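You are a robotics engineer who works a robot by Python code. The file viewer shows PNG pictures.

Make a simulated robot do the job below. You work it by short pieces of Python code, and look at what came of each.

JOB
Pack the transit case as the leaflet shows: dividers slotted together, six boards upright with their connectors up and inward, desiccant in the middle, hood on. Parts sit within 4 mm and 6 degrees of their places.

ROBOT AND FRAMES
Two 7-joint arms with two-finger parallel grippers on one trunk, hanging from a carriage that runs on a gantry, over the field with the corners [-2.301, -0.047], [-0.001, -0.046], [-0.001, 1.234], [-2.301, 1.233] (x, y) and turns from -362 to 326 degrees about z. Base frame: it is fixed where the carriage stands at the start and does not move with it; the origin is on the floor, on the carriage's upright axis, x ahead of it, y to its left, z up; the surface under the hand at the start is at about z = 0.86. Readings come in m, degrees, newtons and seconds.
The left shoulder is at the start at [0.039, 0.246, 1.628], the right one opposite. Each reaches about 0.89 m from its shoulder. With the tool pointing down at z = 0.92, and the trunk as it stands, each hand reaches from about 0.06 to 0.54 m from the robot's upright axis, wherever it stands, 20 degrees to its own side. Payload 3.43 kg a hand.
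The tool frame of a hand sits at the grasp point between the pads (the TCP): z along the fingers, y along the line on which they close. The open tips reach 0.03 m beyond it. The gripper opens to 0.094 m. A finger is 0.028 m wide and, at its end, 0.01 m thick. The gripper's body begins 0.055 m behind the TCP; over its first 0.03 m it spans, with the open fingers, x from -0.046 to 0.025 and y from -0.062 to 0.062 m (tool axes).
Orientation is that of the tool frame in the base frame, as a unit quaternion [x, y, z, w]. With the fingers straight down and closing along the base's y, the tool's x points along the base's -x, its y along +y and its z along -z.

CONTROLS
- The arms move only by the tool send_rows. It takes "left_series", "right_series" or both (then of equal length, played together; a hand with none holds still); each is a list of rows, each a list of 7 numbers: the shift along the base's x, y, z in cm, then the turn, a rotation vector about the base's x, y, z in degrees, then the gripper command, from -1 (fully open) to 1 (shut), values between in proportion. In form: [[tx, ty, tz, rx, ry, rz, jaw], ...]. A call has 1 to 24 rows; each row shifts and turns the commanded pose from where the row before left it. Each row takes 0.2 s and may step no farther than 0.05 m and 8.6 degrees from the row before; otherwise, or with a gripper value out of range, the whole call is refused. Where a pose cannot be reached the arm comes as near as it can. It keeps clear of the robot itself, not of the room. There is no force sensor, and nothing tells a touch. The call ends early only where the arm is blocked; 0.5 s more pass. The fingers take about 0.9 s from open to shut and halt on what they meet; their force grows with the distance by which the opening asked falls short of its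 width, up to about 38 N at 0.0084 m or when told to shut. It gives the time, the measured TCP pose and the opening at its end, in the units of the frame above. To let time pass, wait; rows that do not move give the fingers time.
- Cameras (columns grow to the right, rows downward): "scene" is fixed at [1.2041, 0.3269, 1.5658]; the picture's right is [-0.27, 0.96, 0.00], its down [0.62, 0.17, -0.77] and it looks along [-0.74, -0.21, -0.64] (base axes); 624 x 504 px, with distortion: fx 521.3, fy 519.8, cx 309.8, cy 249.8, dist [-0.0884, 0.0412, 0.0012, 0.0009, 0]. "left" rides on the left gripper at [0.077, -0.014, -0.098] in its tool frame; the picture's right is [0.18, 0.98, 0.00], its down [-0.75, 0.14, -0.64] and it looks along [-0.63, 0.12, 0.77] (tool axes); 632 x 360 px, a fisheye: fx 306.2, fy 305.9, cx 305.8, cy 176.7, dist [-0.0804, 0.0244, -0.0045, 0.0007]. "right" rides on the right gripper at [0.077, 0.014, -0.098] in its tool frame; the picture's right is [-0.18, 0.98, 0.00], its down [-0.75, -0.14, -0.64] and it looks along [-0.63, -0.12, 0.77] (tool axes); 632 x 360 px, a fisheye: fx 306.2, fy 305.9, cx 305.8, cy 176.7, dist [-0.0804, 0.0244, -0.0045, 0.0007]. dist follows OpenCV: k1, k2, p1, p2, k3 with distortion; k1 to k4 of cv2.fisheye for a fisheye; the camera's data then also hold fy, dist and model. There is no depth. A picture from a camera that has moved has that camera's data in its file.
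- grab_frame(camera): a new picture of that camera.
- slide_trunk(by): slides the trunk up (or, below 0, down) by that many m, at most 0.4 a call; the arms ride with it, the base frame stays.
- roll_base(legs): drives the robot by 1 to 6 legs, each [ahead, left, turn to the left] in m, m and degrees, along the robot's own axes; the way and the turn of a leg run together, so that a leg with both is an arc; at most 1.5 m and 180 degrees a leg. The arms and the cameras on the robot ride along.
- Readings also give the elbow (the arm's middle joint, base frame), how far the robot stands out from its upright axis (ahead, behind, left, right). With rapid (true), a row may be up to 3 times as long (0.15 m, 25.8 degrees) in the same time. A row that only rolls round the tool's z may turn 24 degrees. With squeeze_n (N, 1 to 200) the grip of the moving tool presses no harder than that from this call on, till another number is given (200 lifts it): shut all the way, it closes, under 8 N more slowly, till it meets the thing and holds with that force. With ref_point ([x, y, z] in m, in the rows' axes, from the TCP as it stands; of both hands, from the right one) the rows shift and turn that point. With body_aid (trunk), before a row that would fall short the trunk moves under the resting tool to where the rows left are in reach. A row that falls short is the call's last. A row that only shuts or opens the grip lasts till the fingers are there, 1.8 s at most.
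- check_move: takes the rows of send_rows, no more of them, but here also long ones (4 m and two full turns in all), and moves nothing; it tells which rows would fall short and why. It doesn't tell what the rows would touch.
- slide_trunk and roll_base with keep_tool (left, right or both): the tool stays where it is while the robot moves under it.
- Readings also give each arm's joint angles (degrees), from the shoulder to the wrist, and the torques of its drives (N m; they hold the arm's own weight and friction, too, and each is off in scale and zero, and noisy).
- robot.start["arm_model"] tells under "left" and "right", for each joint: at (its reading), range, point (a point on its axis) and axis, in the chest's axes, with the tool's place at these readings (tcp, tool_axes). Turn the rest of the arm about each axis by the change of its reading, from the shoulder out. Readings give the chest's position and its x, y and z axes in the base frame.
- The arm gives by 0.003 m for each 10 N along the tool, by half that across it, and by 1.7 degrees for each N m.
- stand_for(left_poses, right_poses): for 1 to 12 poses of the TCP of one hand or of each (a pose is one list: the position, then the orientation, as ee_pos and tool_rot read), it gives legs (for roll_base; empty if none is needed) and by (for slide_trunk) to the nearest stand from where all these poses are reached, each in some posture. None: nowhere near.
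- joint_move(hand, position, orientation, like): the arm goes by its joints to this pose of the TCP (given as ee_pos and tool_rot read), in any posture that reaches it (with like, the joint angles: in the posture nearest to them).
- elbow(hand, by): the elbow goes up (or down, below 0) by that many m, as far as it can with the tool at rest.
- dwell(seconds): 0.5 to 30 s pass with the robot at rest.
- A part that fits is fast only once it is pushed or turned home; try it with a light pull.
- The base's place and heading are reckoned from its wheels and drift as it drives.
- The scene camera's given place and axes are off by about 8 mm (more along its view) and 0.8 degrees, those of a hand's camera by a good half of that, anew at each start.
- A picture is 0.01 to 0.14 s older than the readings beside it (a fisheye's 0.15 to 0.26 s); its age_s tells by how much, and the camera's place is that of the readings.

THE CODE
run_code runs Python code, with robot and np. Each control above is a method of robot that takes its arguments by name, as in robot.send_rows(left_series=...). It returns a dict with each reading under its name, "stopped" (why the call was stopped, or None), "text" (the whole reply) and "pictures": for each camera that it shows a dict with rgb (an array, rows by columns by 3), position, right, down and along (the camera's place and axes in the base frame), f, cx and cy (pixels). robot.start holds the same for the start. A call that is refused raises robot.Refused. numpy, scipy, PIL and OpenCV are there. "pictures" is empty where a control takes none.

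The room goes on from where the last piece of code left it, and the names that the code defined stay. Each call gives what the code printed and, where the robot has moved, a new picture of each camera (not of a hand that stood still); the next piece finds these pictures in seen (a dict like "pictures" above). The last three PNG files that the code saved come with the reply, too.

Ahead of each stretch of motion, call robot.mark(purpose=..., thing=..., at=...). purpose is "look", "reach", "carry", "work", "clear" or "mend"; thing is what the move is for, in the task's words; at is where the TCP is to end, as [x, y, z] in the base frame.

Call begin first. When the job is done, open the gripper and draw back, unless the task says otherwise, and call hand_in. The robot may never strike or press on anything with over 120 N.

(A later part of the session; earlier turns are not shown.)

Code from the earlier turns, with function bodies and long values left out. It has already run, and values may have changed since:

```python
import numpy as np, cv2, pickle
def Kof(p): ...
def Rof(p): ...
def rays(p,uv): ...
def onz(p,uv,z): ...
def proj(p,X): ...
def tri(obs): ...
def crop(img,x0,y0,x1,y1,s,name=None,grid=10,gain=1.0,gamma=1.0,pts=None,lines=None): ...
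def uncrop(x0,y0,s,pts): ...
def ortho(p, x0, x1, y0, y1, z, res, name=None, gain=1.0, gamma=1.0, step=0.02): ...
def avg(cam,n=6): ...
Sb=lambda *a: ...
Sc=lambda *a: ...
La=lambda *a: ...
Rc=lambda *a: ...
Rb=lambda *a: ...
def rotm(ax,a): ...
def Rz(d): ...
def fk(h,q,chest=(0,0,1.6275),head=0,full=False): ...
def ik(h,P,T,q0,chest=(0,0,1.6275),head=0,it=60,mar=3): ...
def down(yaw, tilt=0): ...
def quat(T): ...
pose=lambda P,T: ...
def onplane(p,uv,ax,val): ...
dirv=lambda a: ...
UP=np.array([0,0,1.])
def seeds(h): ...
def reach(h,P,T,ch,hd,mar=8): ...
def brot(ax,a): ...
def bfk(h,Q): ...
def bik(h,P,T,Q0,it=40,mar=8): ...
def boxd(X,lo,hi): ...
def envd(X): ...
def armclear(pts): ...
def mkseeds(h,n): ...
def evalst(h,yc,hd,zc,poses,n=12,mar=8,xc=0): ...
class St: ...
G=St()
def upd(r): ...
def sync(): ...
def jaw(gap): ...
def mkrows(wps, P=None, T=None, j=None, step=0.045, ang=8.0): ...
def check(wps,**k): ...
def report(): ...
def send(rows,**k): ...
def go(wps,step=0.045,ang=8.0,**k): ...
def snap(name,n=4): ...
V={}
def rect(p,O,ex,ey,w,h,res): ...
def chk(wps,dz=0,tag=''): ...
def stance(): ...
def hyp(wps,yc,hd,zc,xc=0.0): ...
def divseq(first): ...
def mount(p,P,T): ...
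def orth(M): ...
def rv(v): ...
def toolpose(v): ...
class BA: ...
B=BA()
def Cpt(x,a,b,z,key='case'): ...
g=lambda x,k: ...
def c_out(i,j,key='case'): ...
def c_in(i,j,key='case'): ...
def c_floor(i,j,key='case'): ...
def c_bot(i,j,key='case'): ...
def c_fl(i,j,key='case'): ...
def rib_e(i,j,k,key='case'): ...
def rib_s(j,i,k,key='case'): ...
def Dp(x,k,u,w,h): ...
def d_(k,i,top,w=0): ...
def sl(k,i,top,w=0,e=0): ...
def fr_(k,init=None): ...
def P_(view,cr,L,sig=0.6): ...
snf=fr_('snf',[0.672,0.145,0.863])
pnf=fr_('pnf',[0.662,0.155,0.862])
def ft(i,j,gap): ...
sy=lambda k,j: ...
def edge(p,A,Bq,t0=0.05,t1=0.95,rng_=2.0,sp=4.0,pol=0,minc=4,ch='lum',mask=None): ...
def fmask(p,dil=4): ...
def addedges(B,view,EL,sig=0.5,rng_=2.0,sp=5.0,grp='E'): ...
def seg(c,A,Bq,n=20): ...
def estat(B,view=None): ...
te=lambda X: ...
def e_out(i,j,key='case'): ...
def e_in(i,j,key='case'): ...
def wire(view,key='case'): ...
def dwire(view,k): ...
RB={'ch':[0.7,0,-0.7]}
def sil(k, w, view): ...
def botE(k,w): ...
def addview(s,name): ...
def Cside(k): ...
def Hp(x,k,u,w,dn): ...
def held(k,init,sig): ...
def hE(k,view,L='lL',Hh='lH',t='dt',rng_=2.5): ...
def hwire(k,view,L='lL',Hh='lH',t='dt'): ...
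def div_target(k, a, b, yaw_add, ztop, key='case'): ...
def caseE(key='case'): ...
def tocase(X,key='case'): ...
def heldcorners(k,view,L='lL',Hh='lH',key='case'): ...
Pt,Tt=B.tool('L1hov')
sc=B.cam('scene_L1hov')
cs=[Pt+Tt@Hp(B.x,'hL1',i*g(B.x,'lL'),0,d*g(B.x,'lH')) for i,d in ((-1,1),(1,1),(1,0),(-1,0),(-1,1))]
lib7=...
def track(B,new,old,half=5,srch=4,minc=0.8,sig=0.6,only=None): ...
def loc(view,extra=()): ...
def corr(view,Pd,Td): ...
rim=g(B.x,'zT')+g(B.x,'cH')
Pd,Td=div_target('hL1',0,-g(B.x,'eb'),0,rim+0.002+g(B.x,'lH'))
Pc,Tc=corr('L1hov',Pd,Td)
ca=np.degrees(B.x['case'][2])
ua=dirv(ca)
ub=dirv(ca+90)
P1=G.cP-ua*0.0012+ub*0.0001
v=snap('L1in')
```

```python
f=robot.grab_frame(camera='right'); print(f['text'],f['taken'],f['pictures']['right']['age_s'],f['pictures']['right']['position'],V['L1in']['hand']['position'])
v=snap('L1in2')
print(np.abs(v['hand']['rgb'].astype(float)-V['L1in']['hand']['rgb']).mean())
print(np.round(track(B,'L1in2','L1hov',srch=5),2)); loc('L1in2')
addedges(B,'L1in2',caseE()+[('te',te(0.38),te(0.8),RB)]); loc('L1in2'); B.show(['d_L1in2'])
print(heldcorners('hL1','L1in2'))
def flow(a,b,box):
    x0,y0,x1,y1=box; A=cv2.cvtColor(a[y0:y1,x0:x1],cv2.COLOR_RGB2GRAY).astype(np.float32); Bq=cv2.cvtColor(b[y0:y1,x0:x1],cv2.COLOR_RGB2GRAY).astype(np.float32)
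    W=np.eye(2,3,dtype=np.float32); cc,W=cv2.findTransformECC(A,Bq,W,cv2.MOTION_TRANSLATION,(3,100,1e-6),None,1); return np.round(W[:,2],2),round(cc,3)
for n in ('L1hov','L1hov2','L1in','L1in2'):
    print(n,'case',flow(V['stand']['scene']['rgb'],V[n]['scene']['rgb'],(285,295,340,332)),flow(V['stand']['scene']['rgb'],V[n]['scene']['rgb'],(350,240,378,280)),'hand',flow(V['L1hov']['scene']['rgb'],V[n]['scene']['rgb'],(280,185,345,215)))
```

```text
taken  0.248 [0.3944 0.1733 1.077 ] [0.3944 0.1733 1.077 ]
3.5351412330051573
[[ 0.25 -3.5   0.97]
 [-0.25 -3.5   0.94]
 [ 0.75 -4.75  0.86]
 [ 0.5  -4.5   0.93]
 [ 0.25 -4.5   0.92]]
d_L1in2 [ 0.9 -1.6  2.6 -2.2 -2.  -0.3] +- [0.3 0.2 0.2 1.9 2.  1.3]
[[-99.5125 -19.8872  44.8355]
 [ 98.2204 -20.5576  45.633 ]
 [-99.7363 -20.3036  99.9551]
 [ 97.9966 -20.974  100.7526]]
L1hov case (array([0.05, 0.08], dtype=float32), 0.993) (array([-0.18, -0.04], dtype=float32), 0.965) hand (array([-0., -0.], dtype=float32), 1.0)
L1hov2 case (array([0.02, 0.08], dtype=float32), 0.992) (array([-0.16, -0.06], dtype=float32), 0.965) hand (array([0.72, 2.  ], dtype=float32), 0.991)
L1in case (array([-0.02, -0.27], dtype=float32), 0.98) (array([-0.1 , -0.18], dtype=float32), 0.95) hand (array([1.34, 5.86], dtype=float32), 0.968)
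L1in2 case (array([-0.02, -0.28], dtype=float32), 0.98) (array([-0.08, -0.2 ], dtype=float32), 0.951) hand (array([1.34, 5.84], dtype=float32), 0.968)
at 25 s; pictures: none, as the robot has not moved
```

```python
r1=robot.dwell(seconds=0.5); upd(r1); report()
v=snap('L1in3')
print(np.round(track(B,'L1in3','L1hov',srch=5),2)); loc('L1in3')
addedges(B,'L1in3',caseE()+[('te',te(0.38),te(0.8),RB)]); loc('L1in3'); B.show(['d_L1in3'])
print(heldcorners('hL1','L1in3'))
print('hand',flow(V['L1hov']['scene']['rgb'],v['scene']['rgb'],(280,185,345,215)))
for n in ('L1hov','L1hov2','L1in','L1in3'): print(n,V[n]['P'],B.tp[n][0],fk('right',V[n]['q'],G.r['chest position'],stance()[1])[0],B.tool(n)[0])
```

```text
t 25.9 stopped None P [0.4612 0.1321 0.9779] err mm [ 1.1  1.3 -0.5] deg [ 0.18 -0.32 -0.28] gap 0.0029 q [-43.8   8.3  39.  103.4 -60.  -52.9 125.4] elbow [0.2565, -0.0814, 1.3242] tau [-8.02, 6.1, 5.66, 5.29, -0.25, 0.09, 0.01]
[[ 1.25 -2.5   0.96]
 [ 0.75 -1.75  0.95]
 [ 1.   -1.5   0.96]
 [ 1.   -2.25  0.95]
 [ 0.5  -1.5   0.95]
 [ 0.5  -1.5   0.93]
 [ 0.75 -2.    0.95]]
d_L1in3 [ 1.  -1.  -0.5 -2.2 -2.5  0.3] +- [0.3 0.2 0.2 1.9 2.  1.3]
[[-99.6221 -19.2784  42.0543]
 [ 98.1108 -19.8189  42.9381]
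 [-99.8697 -19.7252  97.1736]
 [ 97.8632 -20.2657  98.0574]]
hand (array([1.39, 6.01], dtype=float32), 0.965)
L1hov [0.4631 0.1299 0.9943] [0.4638 0.1306 0.9942] [0.4638 0.1304 0.9936] [0.4644 0.1303 0.994 ]
L1hov2 [0.4619 0.1304 0.9882] [0.4615 0.1306 0.9878] [0.4614 0.1323 0.9881] [0.4632 0.1299 0.9885]
L1in [0.4612 0.132  0.9776] [0.4606 0.132  0.9783] [0.461  0.1328 0.979 ] [0.4616 0.1304 0.9809]
L1in3 [0.4612 0.1321 0.9779] [0.4607 0.1321 0.9786] [0.4606 0.1328 0.979 ] [0.4617 0.131  0.9781]
at 26 s; pictures: scene
```

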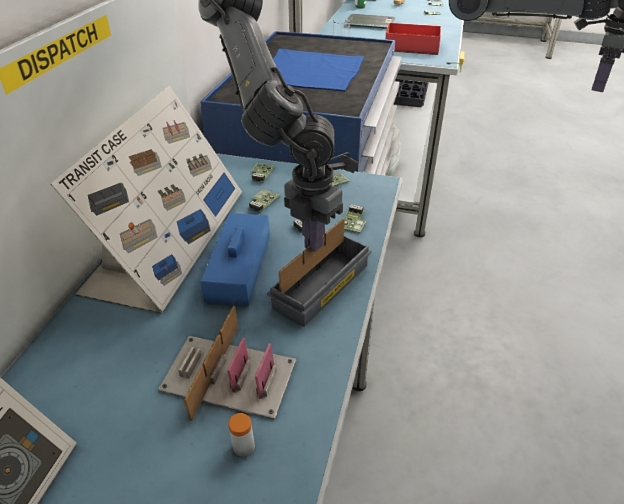

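```python
_snap=snap
def snap(name,n=4,wait=True):
    if wait: upd(robot.dwell(seconds=0.5))
    return _snap(name,n)
for n in ('look1','look2','look3','L1pre','L1hov'): B.pr['d_'+n]=(np.zeros(6),np.array([0.0013]*3+list(np.radians([0.15,0.15,0.4]))))
B.obs=[o for o in B.obs if o[0] not in ('L1in','L1in2','L1hov2')]
robot.mark(purpose='carry',thing='long divider',at=list(map(float,G.cP-UP*0.039)))
P1=G.cP+ua*0.0006-ub*0.0005
go([(P1-UP*0.033,None,None,0.0085),(P1-UP*0.040,None,None,0.0035)]); v=snap('L1home')
print(np.round(track(B,'L1home','L1hov',srch=5),2)); loc('L1home')
addedges(B,'L1home',caseE()+[('te',te(0.38),te(0.8),RB)]); loc('L1home'); B.show(['d_L1home'])
print(heldcorners('hL1','L1home'))
crop(v['hand']['rgb'],200,0,480,270,4,'a.png',grid=20,gamma=0.7,lines=wire('L1home')+hwire('hL1','L1home'))
crop(v['scene']['rgb'],260,200,378,332,7,'b.png',gamma=0.7)
```

```text
t 27.4 stopped None P [0.4592 0.1307 0.9424] err mm [-1.3  0.6  4. ] deg [ 0.29 -0.34 -0.28] gap 0.0029 q [-42.6   8.8  34.9  96.8 -49.9 -50.6 117.4] elbow [0.2593, -0.0712, 1.3182] tau [-7.54, 5.9, 5.33, 2.34, 0.43, -0.16, -0.11]
[[-0.75 -2.75  0.93]
 [-0.75 -3.    0.94]
 [-0.5  -1.25  0.86]]
d_L1home [ 1.5 -0.2 -0.6 -2.9  0.6 -2.5] +- [0.2 0.1 0.2 1.8 2.3 1.6]
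[[-99.4668 -19.3029   6.1108]
 [ 98.2657 -20.3922   6.3293]
 [-99.5297 -19.6746  61.2312]
 [ 98.2028 -20.7639  61.4497]]
at 28 s; pictures: scene, right, a.png, b.png
```

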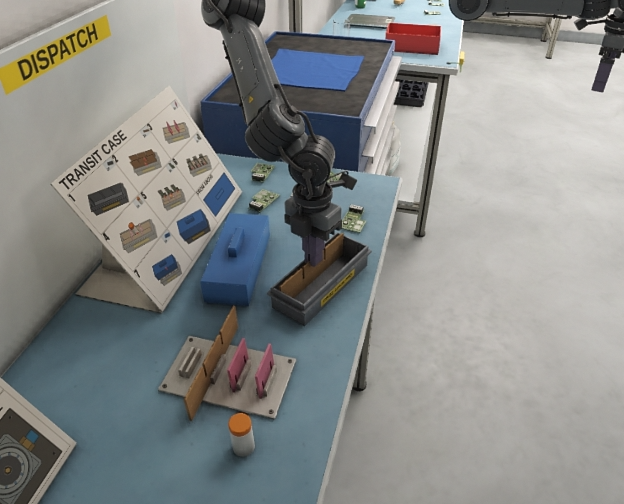

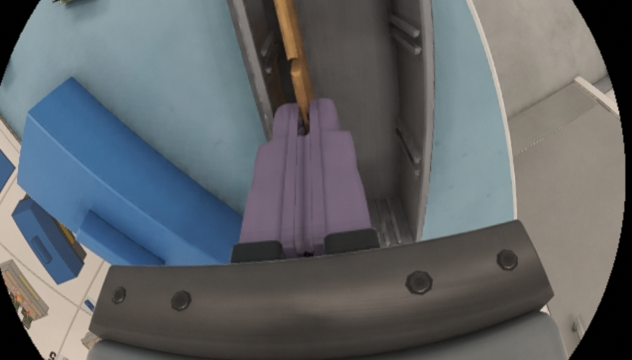

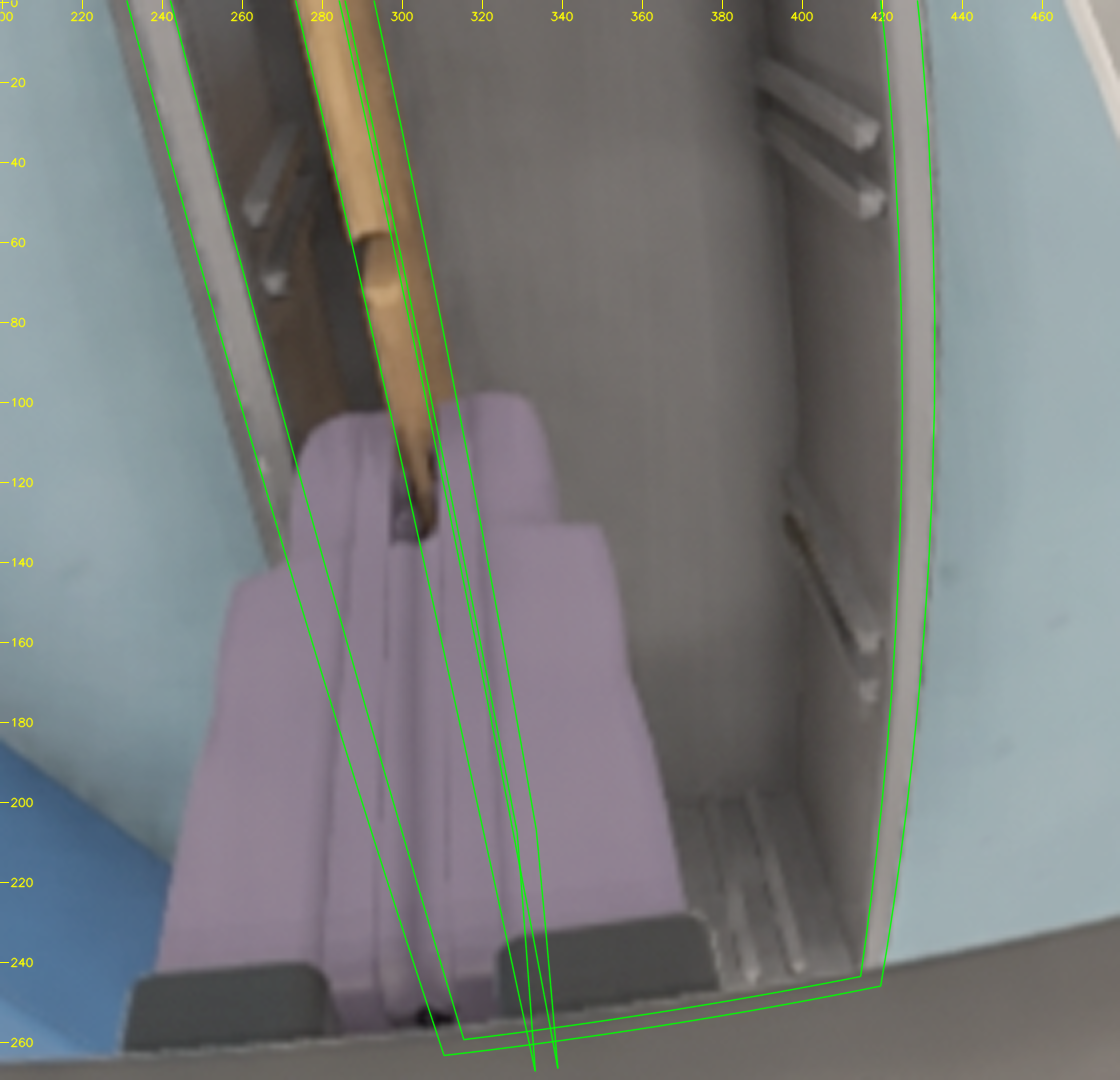

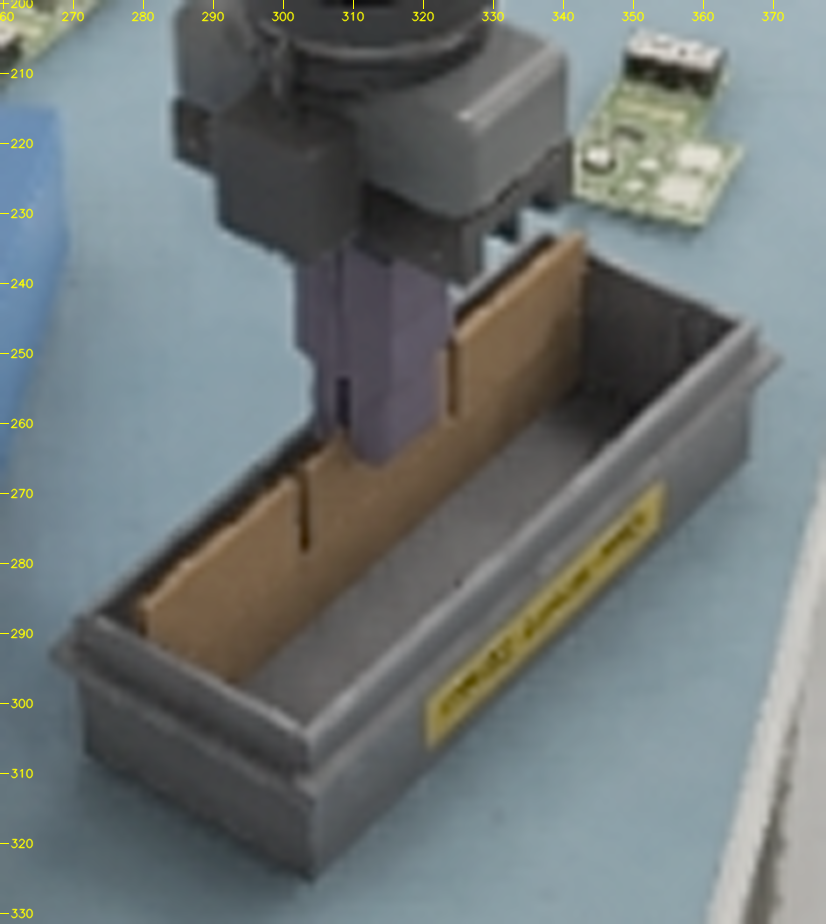

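```python
P_('L1home',(200,0,4),[(rib_s(1,-1,-1),(866,131)),(rib_s(1,-1,1),(871,201)),(rib_s(1,1,-1),(869,640)),(rib_s(1,1,1),(868,690)),(rib_s(-1,-1,-1),(255,210)),(rib_s(-1,-1,1),(274,284)),(rib_e(1,1,-1),(752,972)),(rib_e(1,1,1),(799,964))])
B.add('cf',0.005,0.005)
fE=[('floorf',c_floor(1,1),c_floor(-1,1),{'minc':1.2,'t0':.05,'t1':.95}),('floore',c_floor(1,-1),c_floor(1,1),{'minc':1.2,'t0':.3,'t1':.7})]
for vw in ('look1','look2','L1home'): addedges(B,vw,fE,rng_=3.0,grp='F',sig=0.8)
addedges(B,'look1',[('floorn',c_floor(-1,-1),c_floor(-1,1),{'minc':1.2,'t0':.3,'t1':.65})],rng_=3.0,grp='F2',sig=0.8)
B.solve(it=4); B.show(['mount','zT','case','cH','cL','cW','ct','cf','eb','sa','rs','rz','lL','lH','pz','hL1','d_L1home'])
for o in B.obs:
    if o[5].startswith('F'):
        e=B.one(o,B.cam(o[0]),B.x); print(o[0],o[5],len(e),'med %.2f sd %.2f'%(np.median(e),e.std()))
print(heldcorners('hL1','L1home'))
c=B.cam('look1'); q=[c_floor(1,1),c_floor(1,-1),c_floor(-1,-1),c_floor(-1,1)]
crop(c['rgb'],120,0,470,130,4,'a.png',grid=20,gamma=0.8,gain=1.8,pts=np.vstack([seg(c,q[i](B.x),q[(i+1)%4](B.x),14) for i in range(4)]))
c=B.cam('L1home')
crop(c['rgb'],320,0,450,250,4,'b.png',grid=20,gamma=0.8,gain=1.8,pts=np.vstack([seg(c,q[i](B.x),q[(i+1)%4](B.x),14) for i in range(4)]))
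```

```text
rms 0.46591947045446247 n 2078
  out L1pre (433, 234) [287.9  58.1] [2.2 0.3]
mount [-7.6 -3.4 10.8 -2.4 -2.  -2.8] +- [0.4 0.2 0.9 1.2 1.4 1.8]
zT [858.2] +- [1.3]
case [ 469.9  149.7 -387.6] +- [0.5 0.4 2.3]
cH [51.9] +- [0.6]
cL [104.9] +- [0.4]
cW [38.7] +- [0.2]
ct [4.1] +- [0.1]
cf [3.2] +- [0.6]
eb [20.2] +- [0.1]
sa [34.1] +- [0.1]
rs [4.2] +- [0.1]
rz [49.3] +- [0.6]
lL [99.2] +- [0.3]
lH [55.2] +- [0.3]
pz [7.1] +- [0.5]
hL1 [-0.6 -0.  22.2  2.9 -4.3 -2. ] +- [0.3 0.2 0.5 3.2 3.  2.9]
d_L1home [ 0.9  0.3 -0.4 -2.8  0.3 -0.3] +- [0.5 0.5 0.4 1.9 2.  2.2]
look1 F:floorf 35 med -0.24 sd 1.16
look1 F:floore 7 med 0.66 sd 0.14
look2 F:floorf 28 med -0.38 sd 0.15
look2 F:floore 7 med -0.02 sd 0.15
L1home F:floorf 31 med -0.30 sd 1.38
look1 F2:floorn 4 med 0.02 sd 0.26
[[-99.5153 -19.5242   6.309 ]
 [ 98.8287 -20.1652   6.5668]
 [-99.5883 -19.8924  61.5544]
 [ 98.7557 -20.5334  61.8122]]
at 28 s; pictures: a.png, b.png
```

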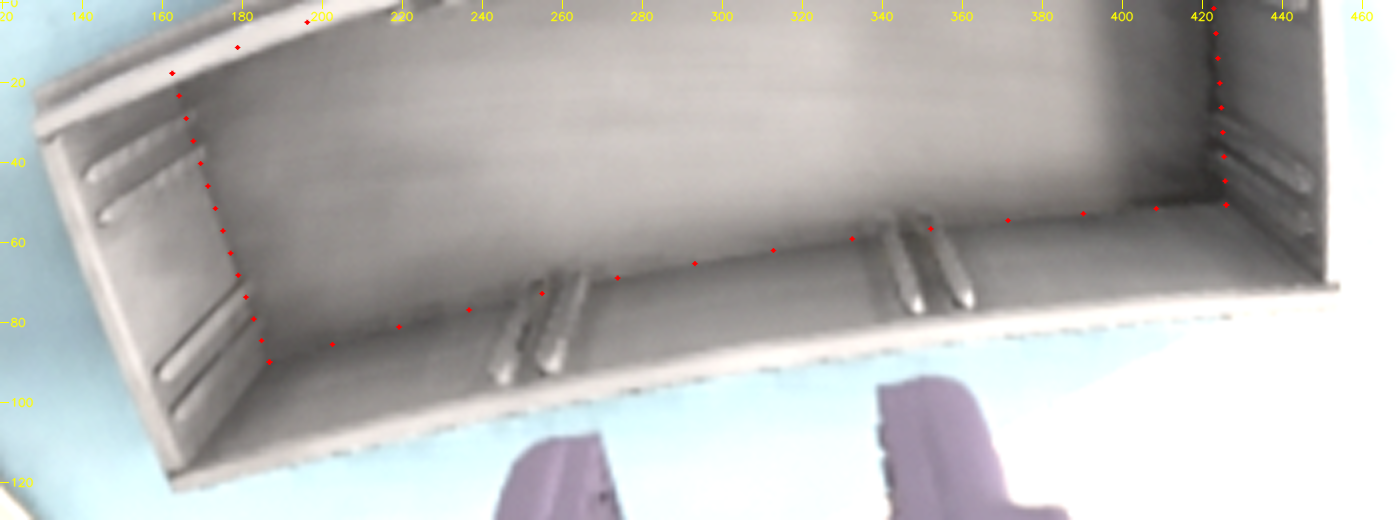

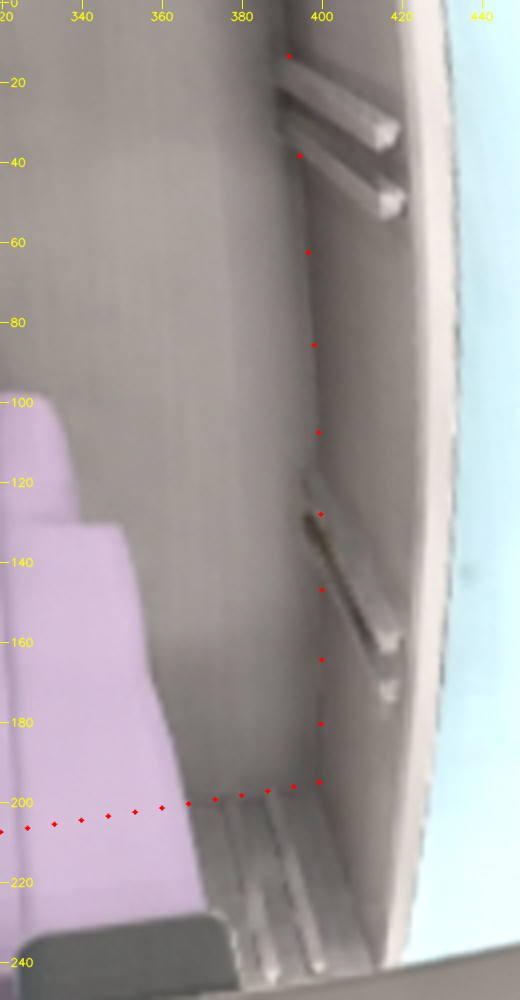

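```python
robot.mark(purpose='work',thing='long divider',at=list(map(float,G.P-UP*0.002)))
go([(G.cP-UP*0.005,None,None,0.0025)]); v=snap('L1press'); report()
print(np.round(track(B,'L1press','L1home',srch=5),2)); loc('L1press')
addedges(B,'L1press',caseE()+[('te',te(0.38),te(0.8),RB)]); loc('L1press'); B.show(['d_L1press'])
print(heldcorners('hL1','L1press'))
print('slot',flow(V['L1home']['hand']['rgb'],v['hand']['rgb'],(286,50,302,80)),'scene divider',flow(V['L1home']['scene']['rgb'],v['scene']['rgb'],(297,265,309,282)))
crop(v['hand']['rgb'],200,0,480,270,4,'a.png',grid=20,gamma=0.7,lines=wire('L1press')+hwire('hL1','L1press'))
```

```text
t 28.7 stopped None P [0.4611 0.1318 0.9422] err mm [0.6 1.7 8.8] deg [-0.02 -0.16 -0.17] gap 0.0029 q [-42.3   8.9  34.9  96.6 -50.1 -50.9 117.5] elbow [0.2606, -0.072, 1.3147] tau [-9.02, 4.6, 4.0, 0.14, 0.75, -0.04, -0.11]
t 29.2 stopped None P [0.4613 0.1317 0.9422] err mm [0.8 1.6 8.8] deg [ 0.09 -0.18 -0.17] gap 0.0029 q [-42.4   8.9  34.9  96.7 -50.1 -50.8 117.5] elbow [0.2606, -0.072, 1.3147] tau [-8.76, 4.7, 3.28, -0.14, 0.82, -0.02, -0.17]
[[-1.25 -1.75  0.97]
 [-1.   -1.25  0.94]
 [-0.75 -0.25  0.91]
 [-1.25 -1.75  0.96]
 [-1.   -1.25  0.94]
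 [-0.75 -0.25  0.92]
 [-1.   -1.    0.97]
 [-1.75 -1.25  0.93]
 [-1.75 -1.    0.96]]
d_L1press [ 1.1  0.3 -0.6 -1.4  0.9  1.1] +- [0.2 0.1 0.2 1.7 2.1 1.3]
[[-98.9887 -19.0219   5.7724]
 [ 99.3565 -18.9227   5.8144]
 [-99.0002 -19.3355  61.0182]
 [ 99.345  -19.2363  61.0602]]
slot (array([ 0.01, -0.04], dtype=float32), 0.993) scene divider (array([0.29, 0.23], dtype=float32), 0.926)
at 29 s; pictures: scene, a.png
```

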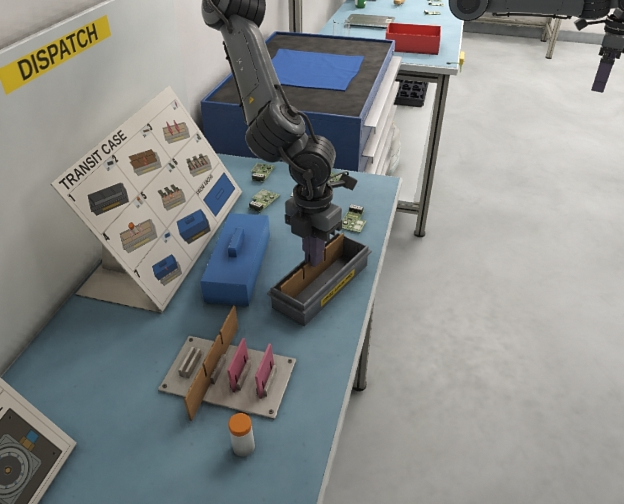

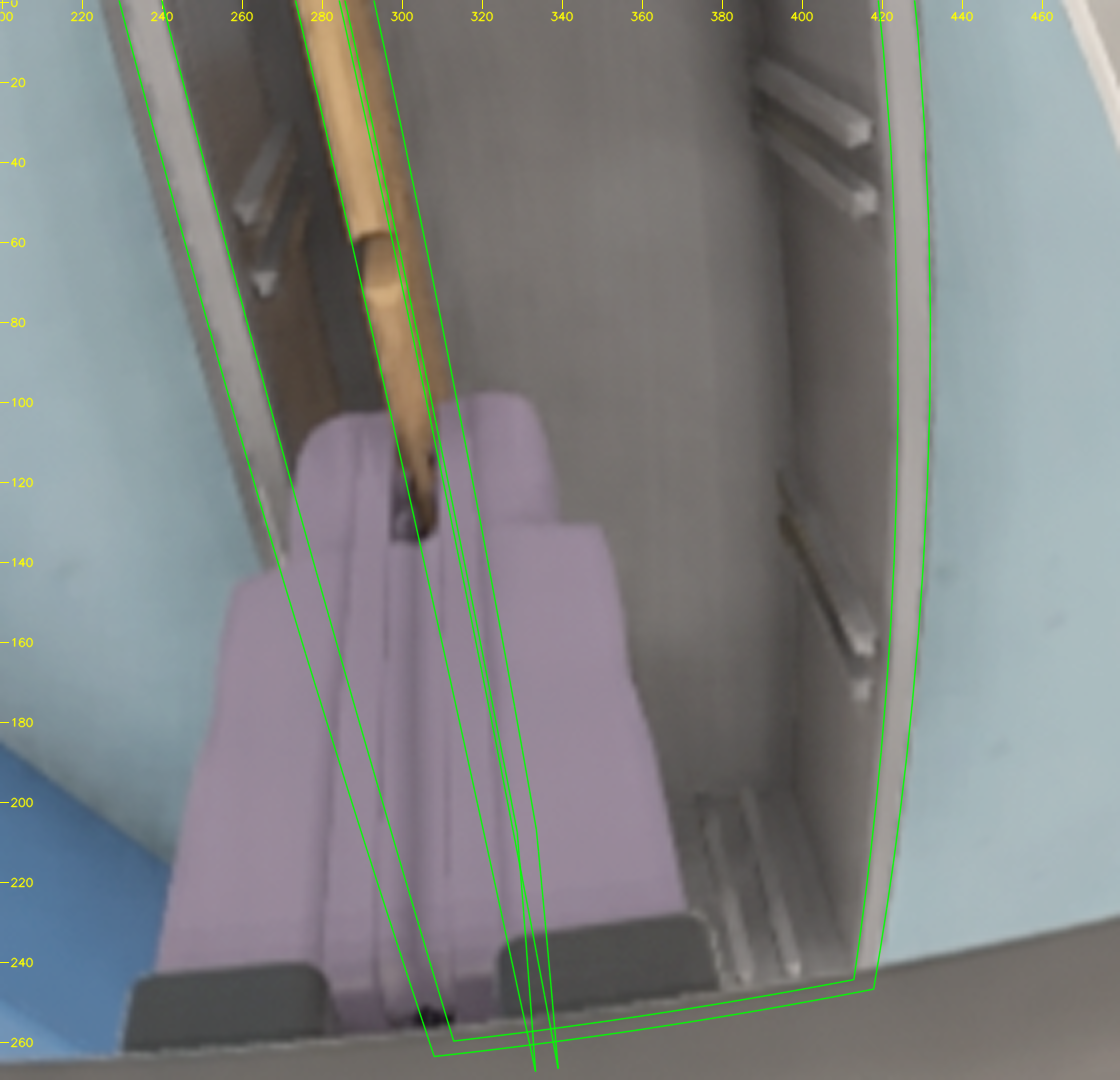

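```python
robot.mark(purpose='clear',thing='long divider',at=list(map(float,G.P+UP*0.035)))
P1=G.cP+UP*0.008
go([(P1,None,None,0.004),(None,None,jaw(0.012))])
top=Dp(B.x,'L2',0,0,g(B.x,'lH')); Pg=top+UP*(0.030-0.009); Tg=down(np.degrees(B.x['L2'][2])); print(Pg)
robot.mark(purpose='reach',thing='second long divider',at=list(map(float,Pg)))
w=[(P1+UP*0.012,None,jaw(0.012)),(P1+UP*0.035+[0.01,0,0],None,jaw(0.022)),(Pg+UP*0.035+[-0.02,0.005,0],Tg,None),(Pg+UP*0.02,Tg,None),(Pg+UP*0.003,None,None,0.01),(Pg,None,None)]
r=check(w)
if 'every row' in r['text']:
    go(w); v=snap('L2pre',wait=False)
    crop(v['hand']['rgb'],180,0,520,250,4,'a.png',grid=20,gamma=0.8,lines=sum([dwire('L2pre',k) for k in ('L2','C1','C2')],[]))
    crop(v['scene']['rgb'],260,220,378,332,8,'b.png',gamma=0.7)
```

```text
t 30.5 stopped None P [0.4602 0.1317 0.9419] err mm [-0.3  1.6  0.5] deg [-0.05  0.31 -0.06] gap 0.0116 q [-42.2   8.9  35.4  96.5 -51.3 -50.9 118. ] elbow [0.2617, -0.0718, 1.3198] tau [-7.21, 6.92, 5.18, 4.66, -0.25, 0.04, 0.02]
[0.7191 0.0313 0.9416]
12 rows: every row is in reach
t 33.4 stopped None P [0.7185 0.0333 0.9437] err mm [-0.6  2.   2.1] deg [-0.12  0.34  0.11] gap 0.0218 q [-21.5  45.8  33.9  31.6 -55.9 -23.7  77. ] elbow [0.4782, 0.022, 1.3622] tau [-4.48, 18.67, 5.06, 2.26, -0.14, -0.08, 0.01]
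at 33 s; pictures: scene, right, a.png, b.png
```

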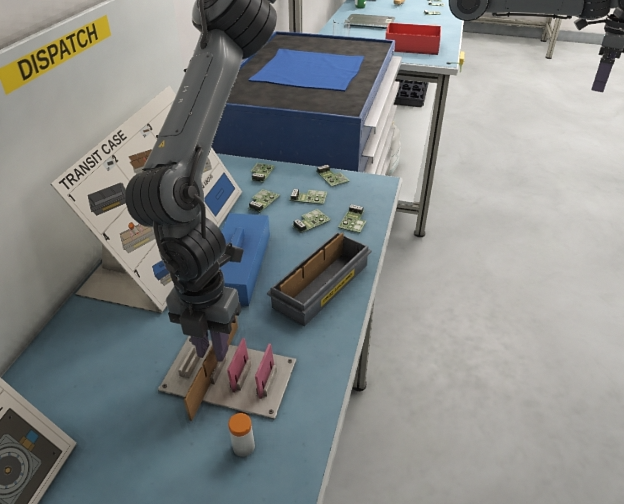

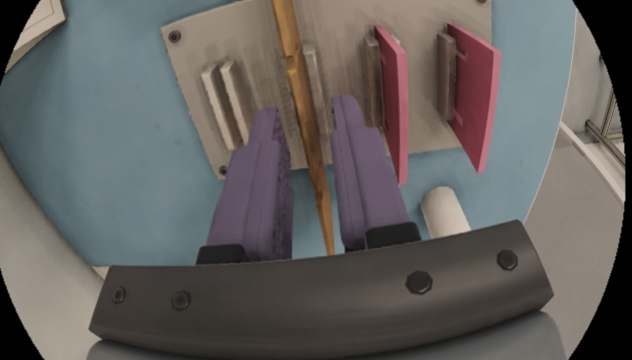

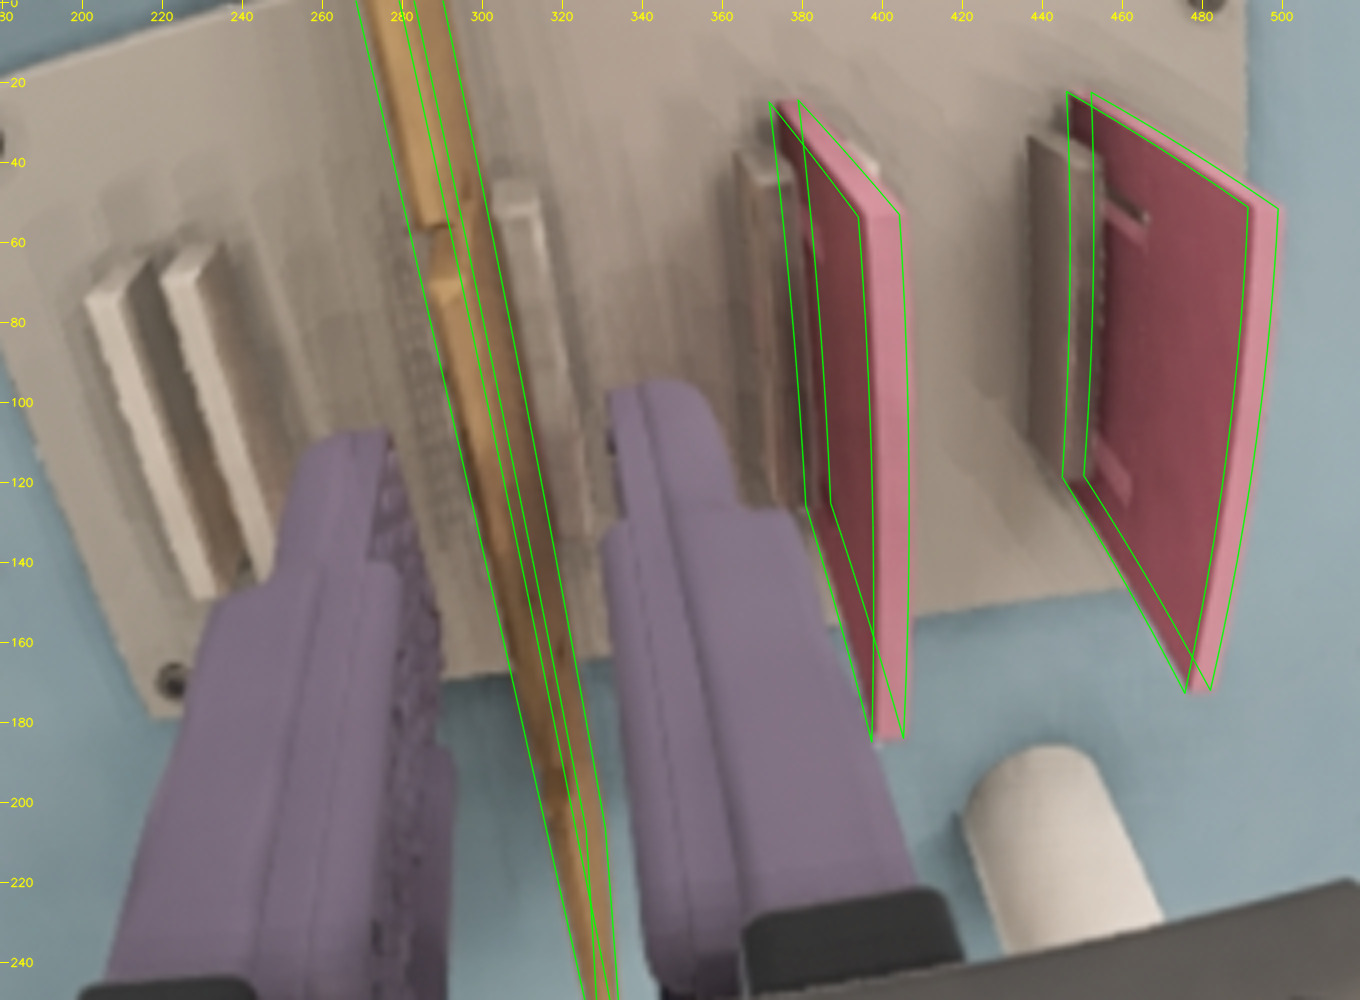

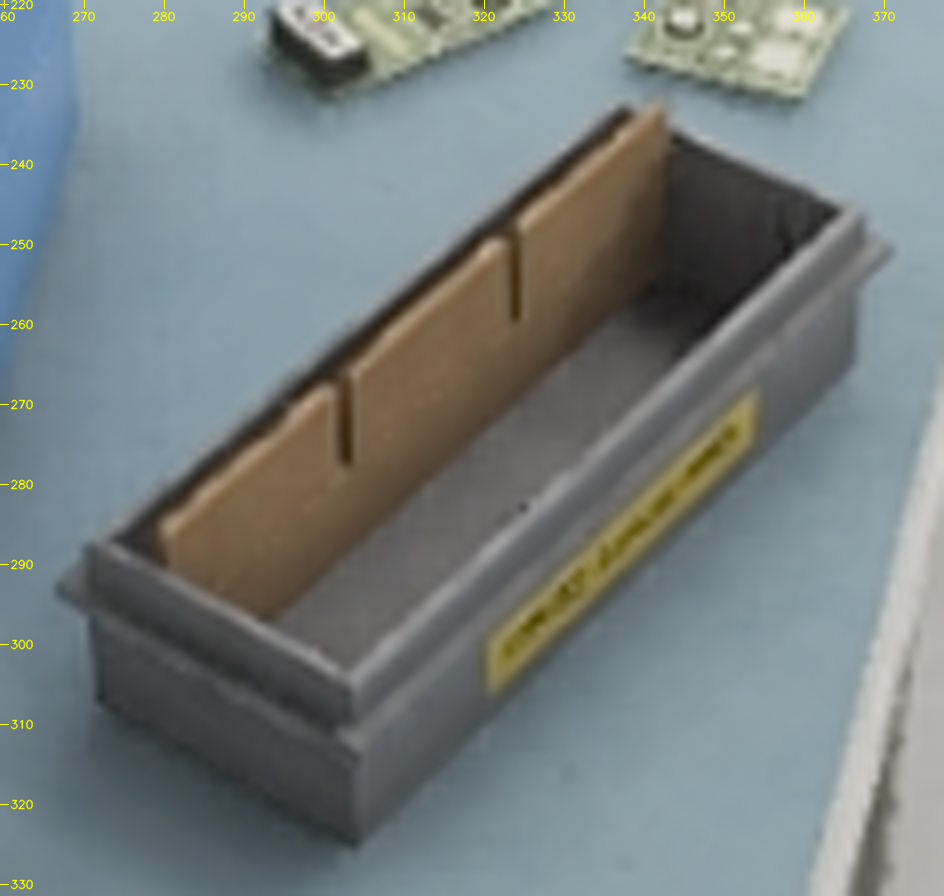

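```python
go([(G.cP+[0,-0.0013,-0.0005],None,None),(None,None,1.0)])
v=snap('L2grip',wait=False)
print(np.round(track(B,'L2grip','L1pre',srch=5,only=lambda o:o[5] in('(269, 68)','(201, 27)')),2))
addedges(B,'L2grip',[('te',te(0.66),te(0.9),RB)]+Cside('C1')+Cside('C2'),rng_=3); loc('L2grip')
addedges(B,'L2grip',[('te',te(0.66),te(0.9),RB)]+Cside('C1')+Cside('C2'),rng_=2); loc('L2grip'); B.show(['d_L2grip'])
Pt,Tt=B.tool('L2grip'); top=Dp(B.x,'L2',0,0,g(B.x,'lH')); h0_=Tt.T@(top-Pt); ax=Tt.T@dirv(np.degrees(B.x['L2'][2])); print('top in tool',h0_,ax)
held('hL2',[h0_[0],0,h0_[2],0,np.arcsin(ax[2]),0],[0.0005,0.0004,0.0004,0.03,0.003,0.004])
rim=g(B.x,'zT')+g(B.x,'cH')
Ph,Th=div_target('hL2',0,g(B.x,'eb'),0,rim+0.004+g(B.x,'lH')); print(Ph)
robot.mark(purpose='carry',thing='second long divider',at=list(map(float,Ph-UP*0.05)))
w=[(G.cP+UP*0.006,None,None),(G.cP+UP*0.025,None,None,0.02),(np.r_[G.cP[:2],1.012],None,None,0.04),(Ph+UP*0.020+[0.02,-0.008,0],Th,None,0.04),(Ph+UP*0.012,Th,None,0.02),(Ph+UP*0.001,Th,None,0.006)]
r=check(w)
if 'every row' in r['text']:
    go(w); v=snap('L2hov')
    crop(v['hand']['rgb'],200,0,440,250,5,'a.png',grid=20,gamma=0.7,lines=wire('L2hov')+hwire('hL2','L2hov'))
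    crop(v['hand']['rgb'],200,0,440,250,5,'b.png',grid=20,gamma=0.7)
```

```text
t 34.2 stopped None P [0.7186 0.0305 0.943 ] err mm [-0.5  0.5  1.9] deg [-0.12  0.34  0.11] gap 0.0025 q [-21.8  45.8  34.1  31.6 -55.9 -23.5  76.9] elbow [0.4763, 0.0209, 1.3609] tau [-3.45, 18.41, 4.82, 1.95, -0.22, 0.0, -0.01]
[[-1.5  -0.5   0.96]
 [-2.   -0.25  0.95]]
d_L2grip [ 0.5  0.4 -0.6  0.8 -0.3  1.7] +- [0.2 0.1 0.2 1.  2.  1.2]
top in tool [-0.      0.0003  0.0212] [-1.     -0.0033 -0.0048]
[0.4776 0.1683 0.9906]
15 rows: every row is in reach
t 37.6 stopped None P [0.4782 0.1693 0.9919] err mm [0.6 1.  0.3] deg [-0.22 -0.23  0.17] gap 0.0025 q [-39.9  15.9  35.2 102.7 -67.  -54.  138.3] elbow [0.3028, -0.0662, 1.3186] tau [-5.66, 6.73, 5.54, 4.65, -0.08, 0.06, -0.05]
at 38 s; pictures: scene, right, a.png, b.png
```

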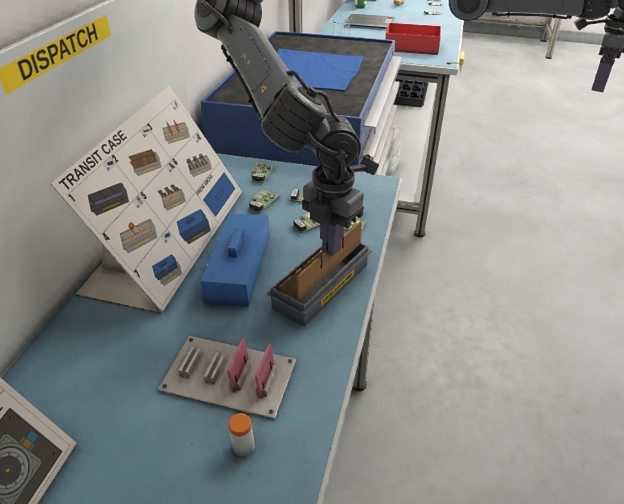

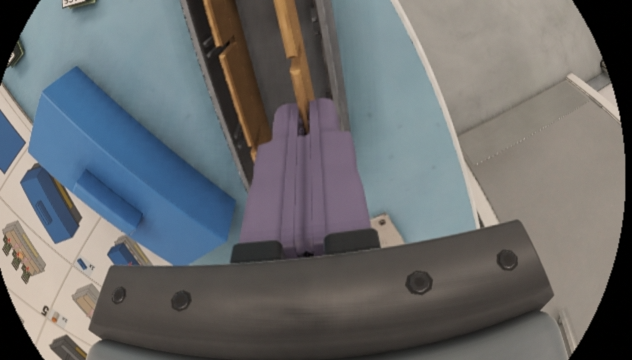

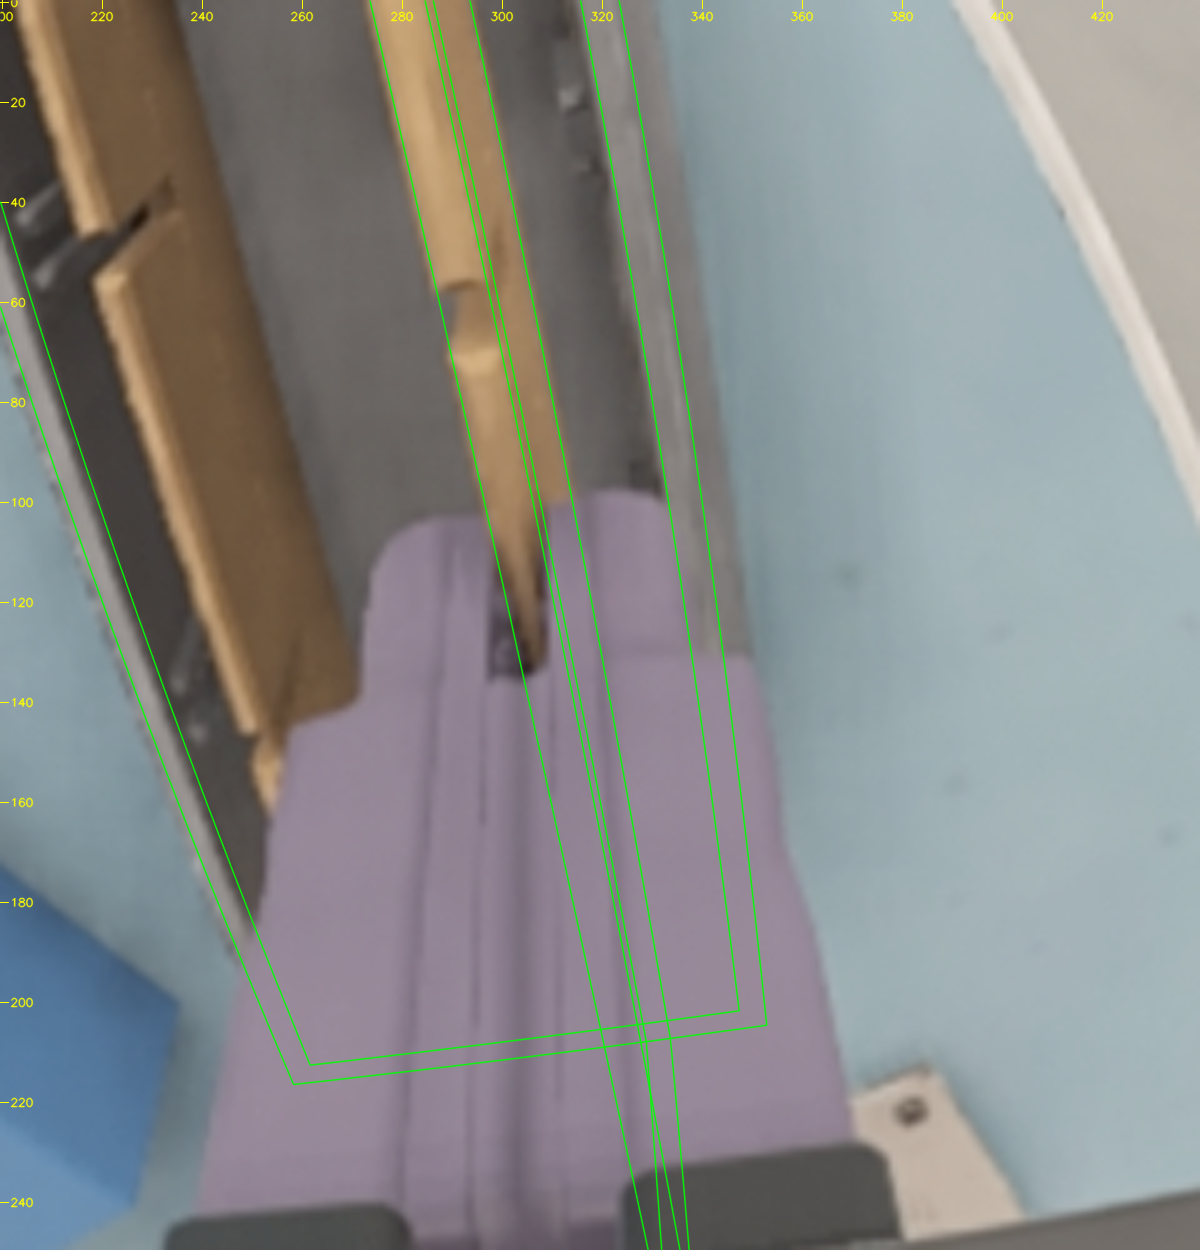

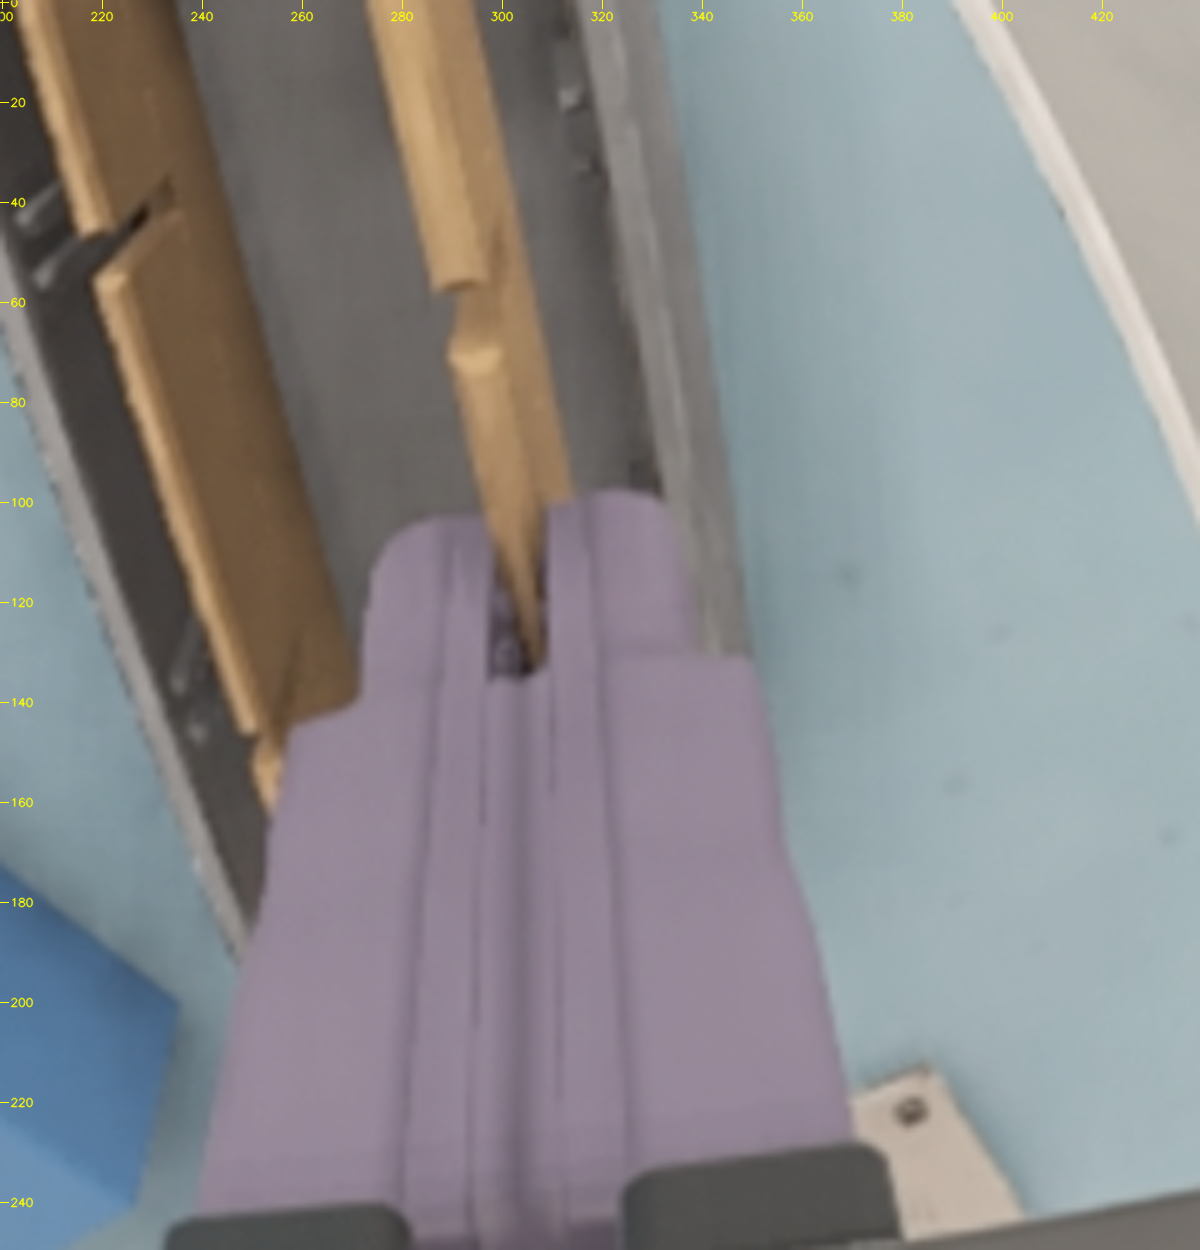

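```python
B.obs=[o for o in B.obs if o[0]!='L1press']; B.pr['d_L1home']=(np.zeros(6),np.array([0.002]*2+[0.0008]+list(np.radians([0.15,0.15,0.5]))))
def newcase(k,old): B.add(k,B.x[old].copy(),[0.0015,0.0015,0.008])
newcase('case2','case'); K='case2'
B.add('pL1',[0,-0.02,0.061,0,0],[0.002,0.002,0.003,0.01,0.03])
def Pp(x,k,u,w,dn,key):  # placed long divider: a,b,ztop,yaw,lean
    d=x[k]; return Cpt(x,d[0]+u,d[1]+w+d[3]*u+d[4]*dn,d[2]-dn,key)
pls=lambda k,i,e,key:(lambda x:Pp(x,k,i*g(x,'sa')+e*g(x,'sw'),0,0,key))
hs=lambda k,e:(lambda x:Hp(x,k,-g(x,'sa')+e*g(x,'sw'),0,0))
P_('L2hov',(200,0,5),[(rib_s(1,-1,-1,K),(570,97)),(rib_s(1,-1,1,K),(585,164)),(rib_s(-1,-1,-1,K),(23,218)),(rib_s(-1,-1,1,K),(43,279)),(rib_s(-1,1,-1,K),(180,686)),(rib_s(-1,1,1,K),(198,734)),(snf,(910,1110)),(pnf,(931,1063)),
  (pls('pL1',-1,-1,K),(93,233)),(pls('pL1',-1,1,K),(109,274)),(pls('pL1',1,-1,K),(250,733))])
P_('tool',(200,0,5),[(hs('hL2',-1),(459,286)),(hs('hL2',1),(474,349))],0.7)
def plE(k,w,key): return [(k+'top',lambda x:Pp(x,k,-g(x,'lL'),-w*g(x,'dt')/2,0,key),lambda x:Pp(x,k,g(x,'lL'),-w*g(x,'dt')/2,0,key),RB),(k+'bot',lambda x:Pp(x,k,-g(x,'lL'),w*g(x,'dt')/2,g(x,'lH'),key),lambda x:Pp(x,k,g(x,'lL'),w*g(x,'dt')/2,g(x,'lH'),key),{**RB,'minc':2})]
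B.solve(keys=['d_L2hov',K,'pL1'],obs=[o for o in B.obs if o[0]=='L2hov'],verbose=False)
EL2=caseE(K)[1:4]+[('te',te(0.38),te(0.8),RB)]+plE('pL1',1,K)
for i in range(2):
    addedges(B,'L2hov',EL2); hE('hL2','L2hov'); B.solve(it=2,verbose=i==1)
B.show(['mount','zT','case','case2','cH','cL','ct','lL','hL2','pL1','d_L2hov']); estat(B,'L2hov')
print(heldcorners('hL2','L2hov',key=K))
```

```text
rms 0.4353767174718862 n 2516
  out L1pre (433, 234) [287.9  58.1] [2.2 0.4]
mount [-7.7 -3.3 10.8 -2.1 -2.1 -2.2] +- [0.3 0.2 0.9 1.1 1.4 1.6]
zT [858.7] +- [1.2]
case [ 470.1  149.7 -388.3] +- [0.5 0.4 2. ]
case2 [ 469.1  149.5 -390.7] +- [0.6 0.5 3.1]
cH [51.9] +- [0.5]
cL [104.7] +- [0.3]
ct [4.] +- [0.1]
lL [99.1] +- [0.3]
hL2 [ 0.2 -0.1 21.3 -6.5 -4.7 -1.3] +- [0.3 0.2 0.4 3.1 3.  2.8]
pL1 [  0.2 -20.3  61.2  -0.1  -3.6] +- [0.5 0.4 1.2 3.4 5. ]
d_L2hov [ 0.5  0.1 -0.6 -1.  -1.4 -0.9] +- [0.6 0.5 0.4 2.3 2.1 2.5]
L2hov E:ffl 25 mean 0.15 sd 0.10
L2hov E:bfl 39 mean 0.26 sd 0.14
L2hov E:bi 37 mean -0.37 sd 0.06
L2hov E:te 42 mean 0.03 sd 0.08
L2hov E:pL1top 31 mean -0.12 sd 0.25
L2hov E:pL1bot 25 mean 0.00 sd 0.11
[[-97.7993  21.9073  55.1858]
 [100.3681  23.026   56.3813]
 [-98.131   21.6603 110.4006]
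 [100.0364  22.779  111.5961]]
at 38 s; pictures: none, as the robot has not moved
```

```python
rim=g(B.x,'zT')+g(B.x,'cH')
Pd,Td=div_target('hL2',0,g(B.x,'eb'),0,rim+0.002+g(B.x,'lH'),K); Pc,Tc=corr('L2hov',Pd,Td); print((Pc-G.cP)*1000)
go([(Pc,Tc,None)]); v=snap('L2hov2')
def reloc(new,old,E,srch=6):
    t=track(B,new,old,srch=srch); print('tracked',len(t),np.round(t.mean(0),2) if len(t) else ''); loc(new)
    addedges(B,new,E); loc(new); B.show(['d_'+new])
reloc('L2hov2','L2hov',EL2); print(heldcorners('hL2','L2hov2',key=K))
```

```text
[-1.5151 -1.5158 -1.8824]
t 38.6 stopped None P [0.476  0.1682 0.9902] err mm [-0.1  1.4  0.5] deg [-0.23 -0.04 -0.07] gap 0.0025 q [-39.8  15.7  35.2 102.4 -67.4 -53.9 138.8] elbow [0.3038, -0.0677, 1.3185] tau [-6.13, 7.25, 5.83, 5.01, -0.13, 0.0, -0.07]
tracked 7 [-0.75 -0.04  0.95]
d_L2hov2 [ 0.4  0.  -0.8 -0.3 -0.7 -1.3] +- [0.2 0.2 0.2 1.9 2.2 1.3]
[[-99.6349  20.2805  54.3251]
 [ 98.5375  19.5229  54.0289]
 [-99.5522  20.3186 109.5414]
 [ 98.6202  19.561  109.2452]]
at 39 s; pictures: scene
```

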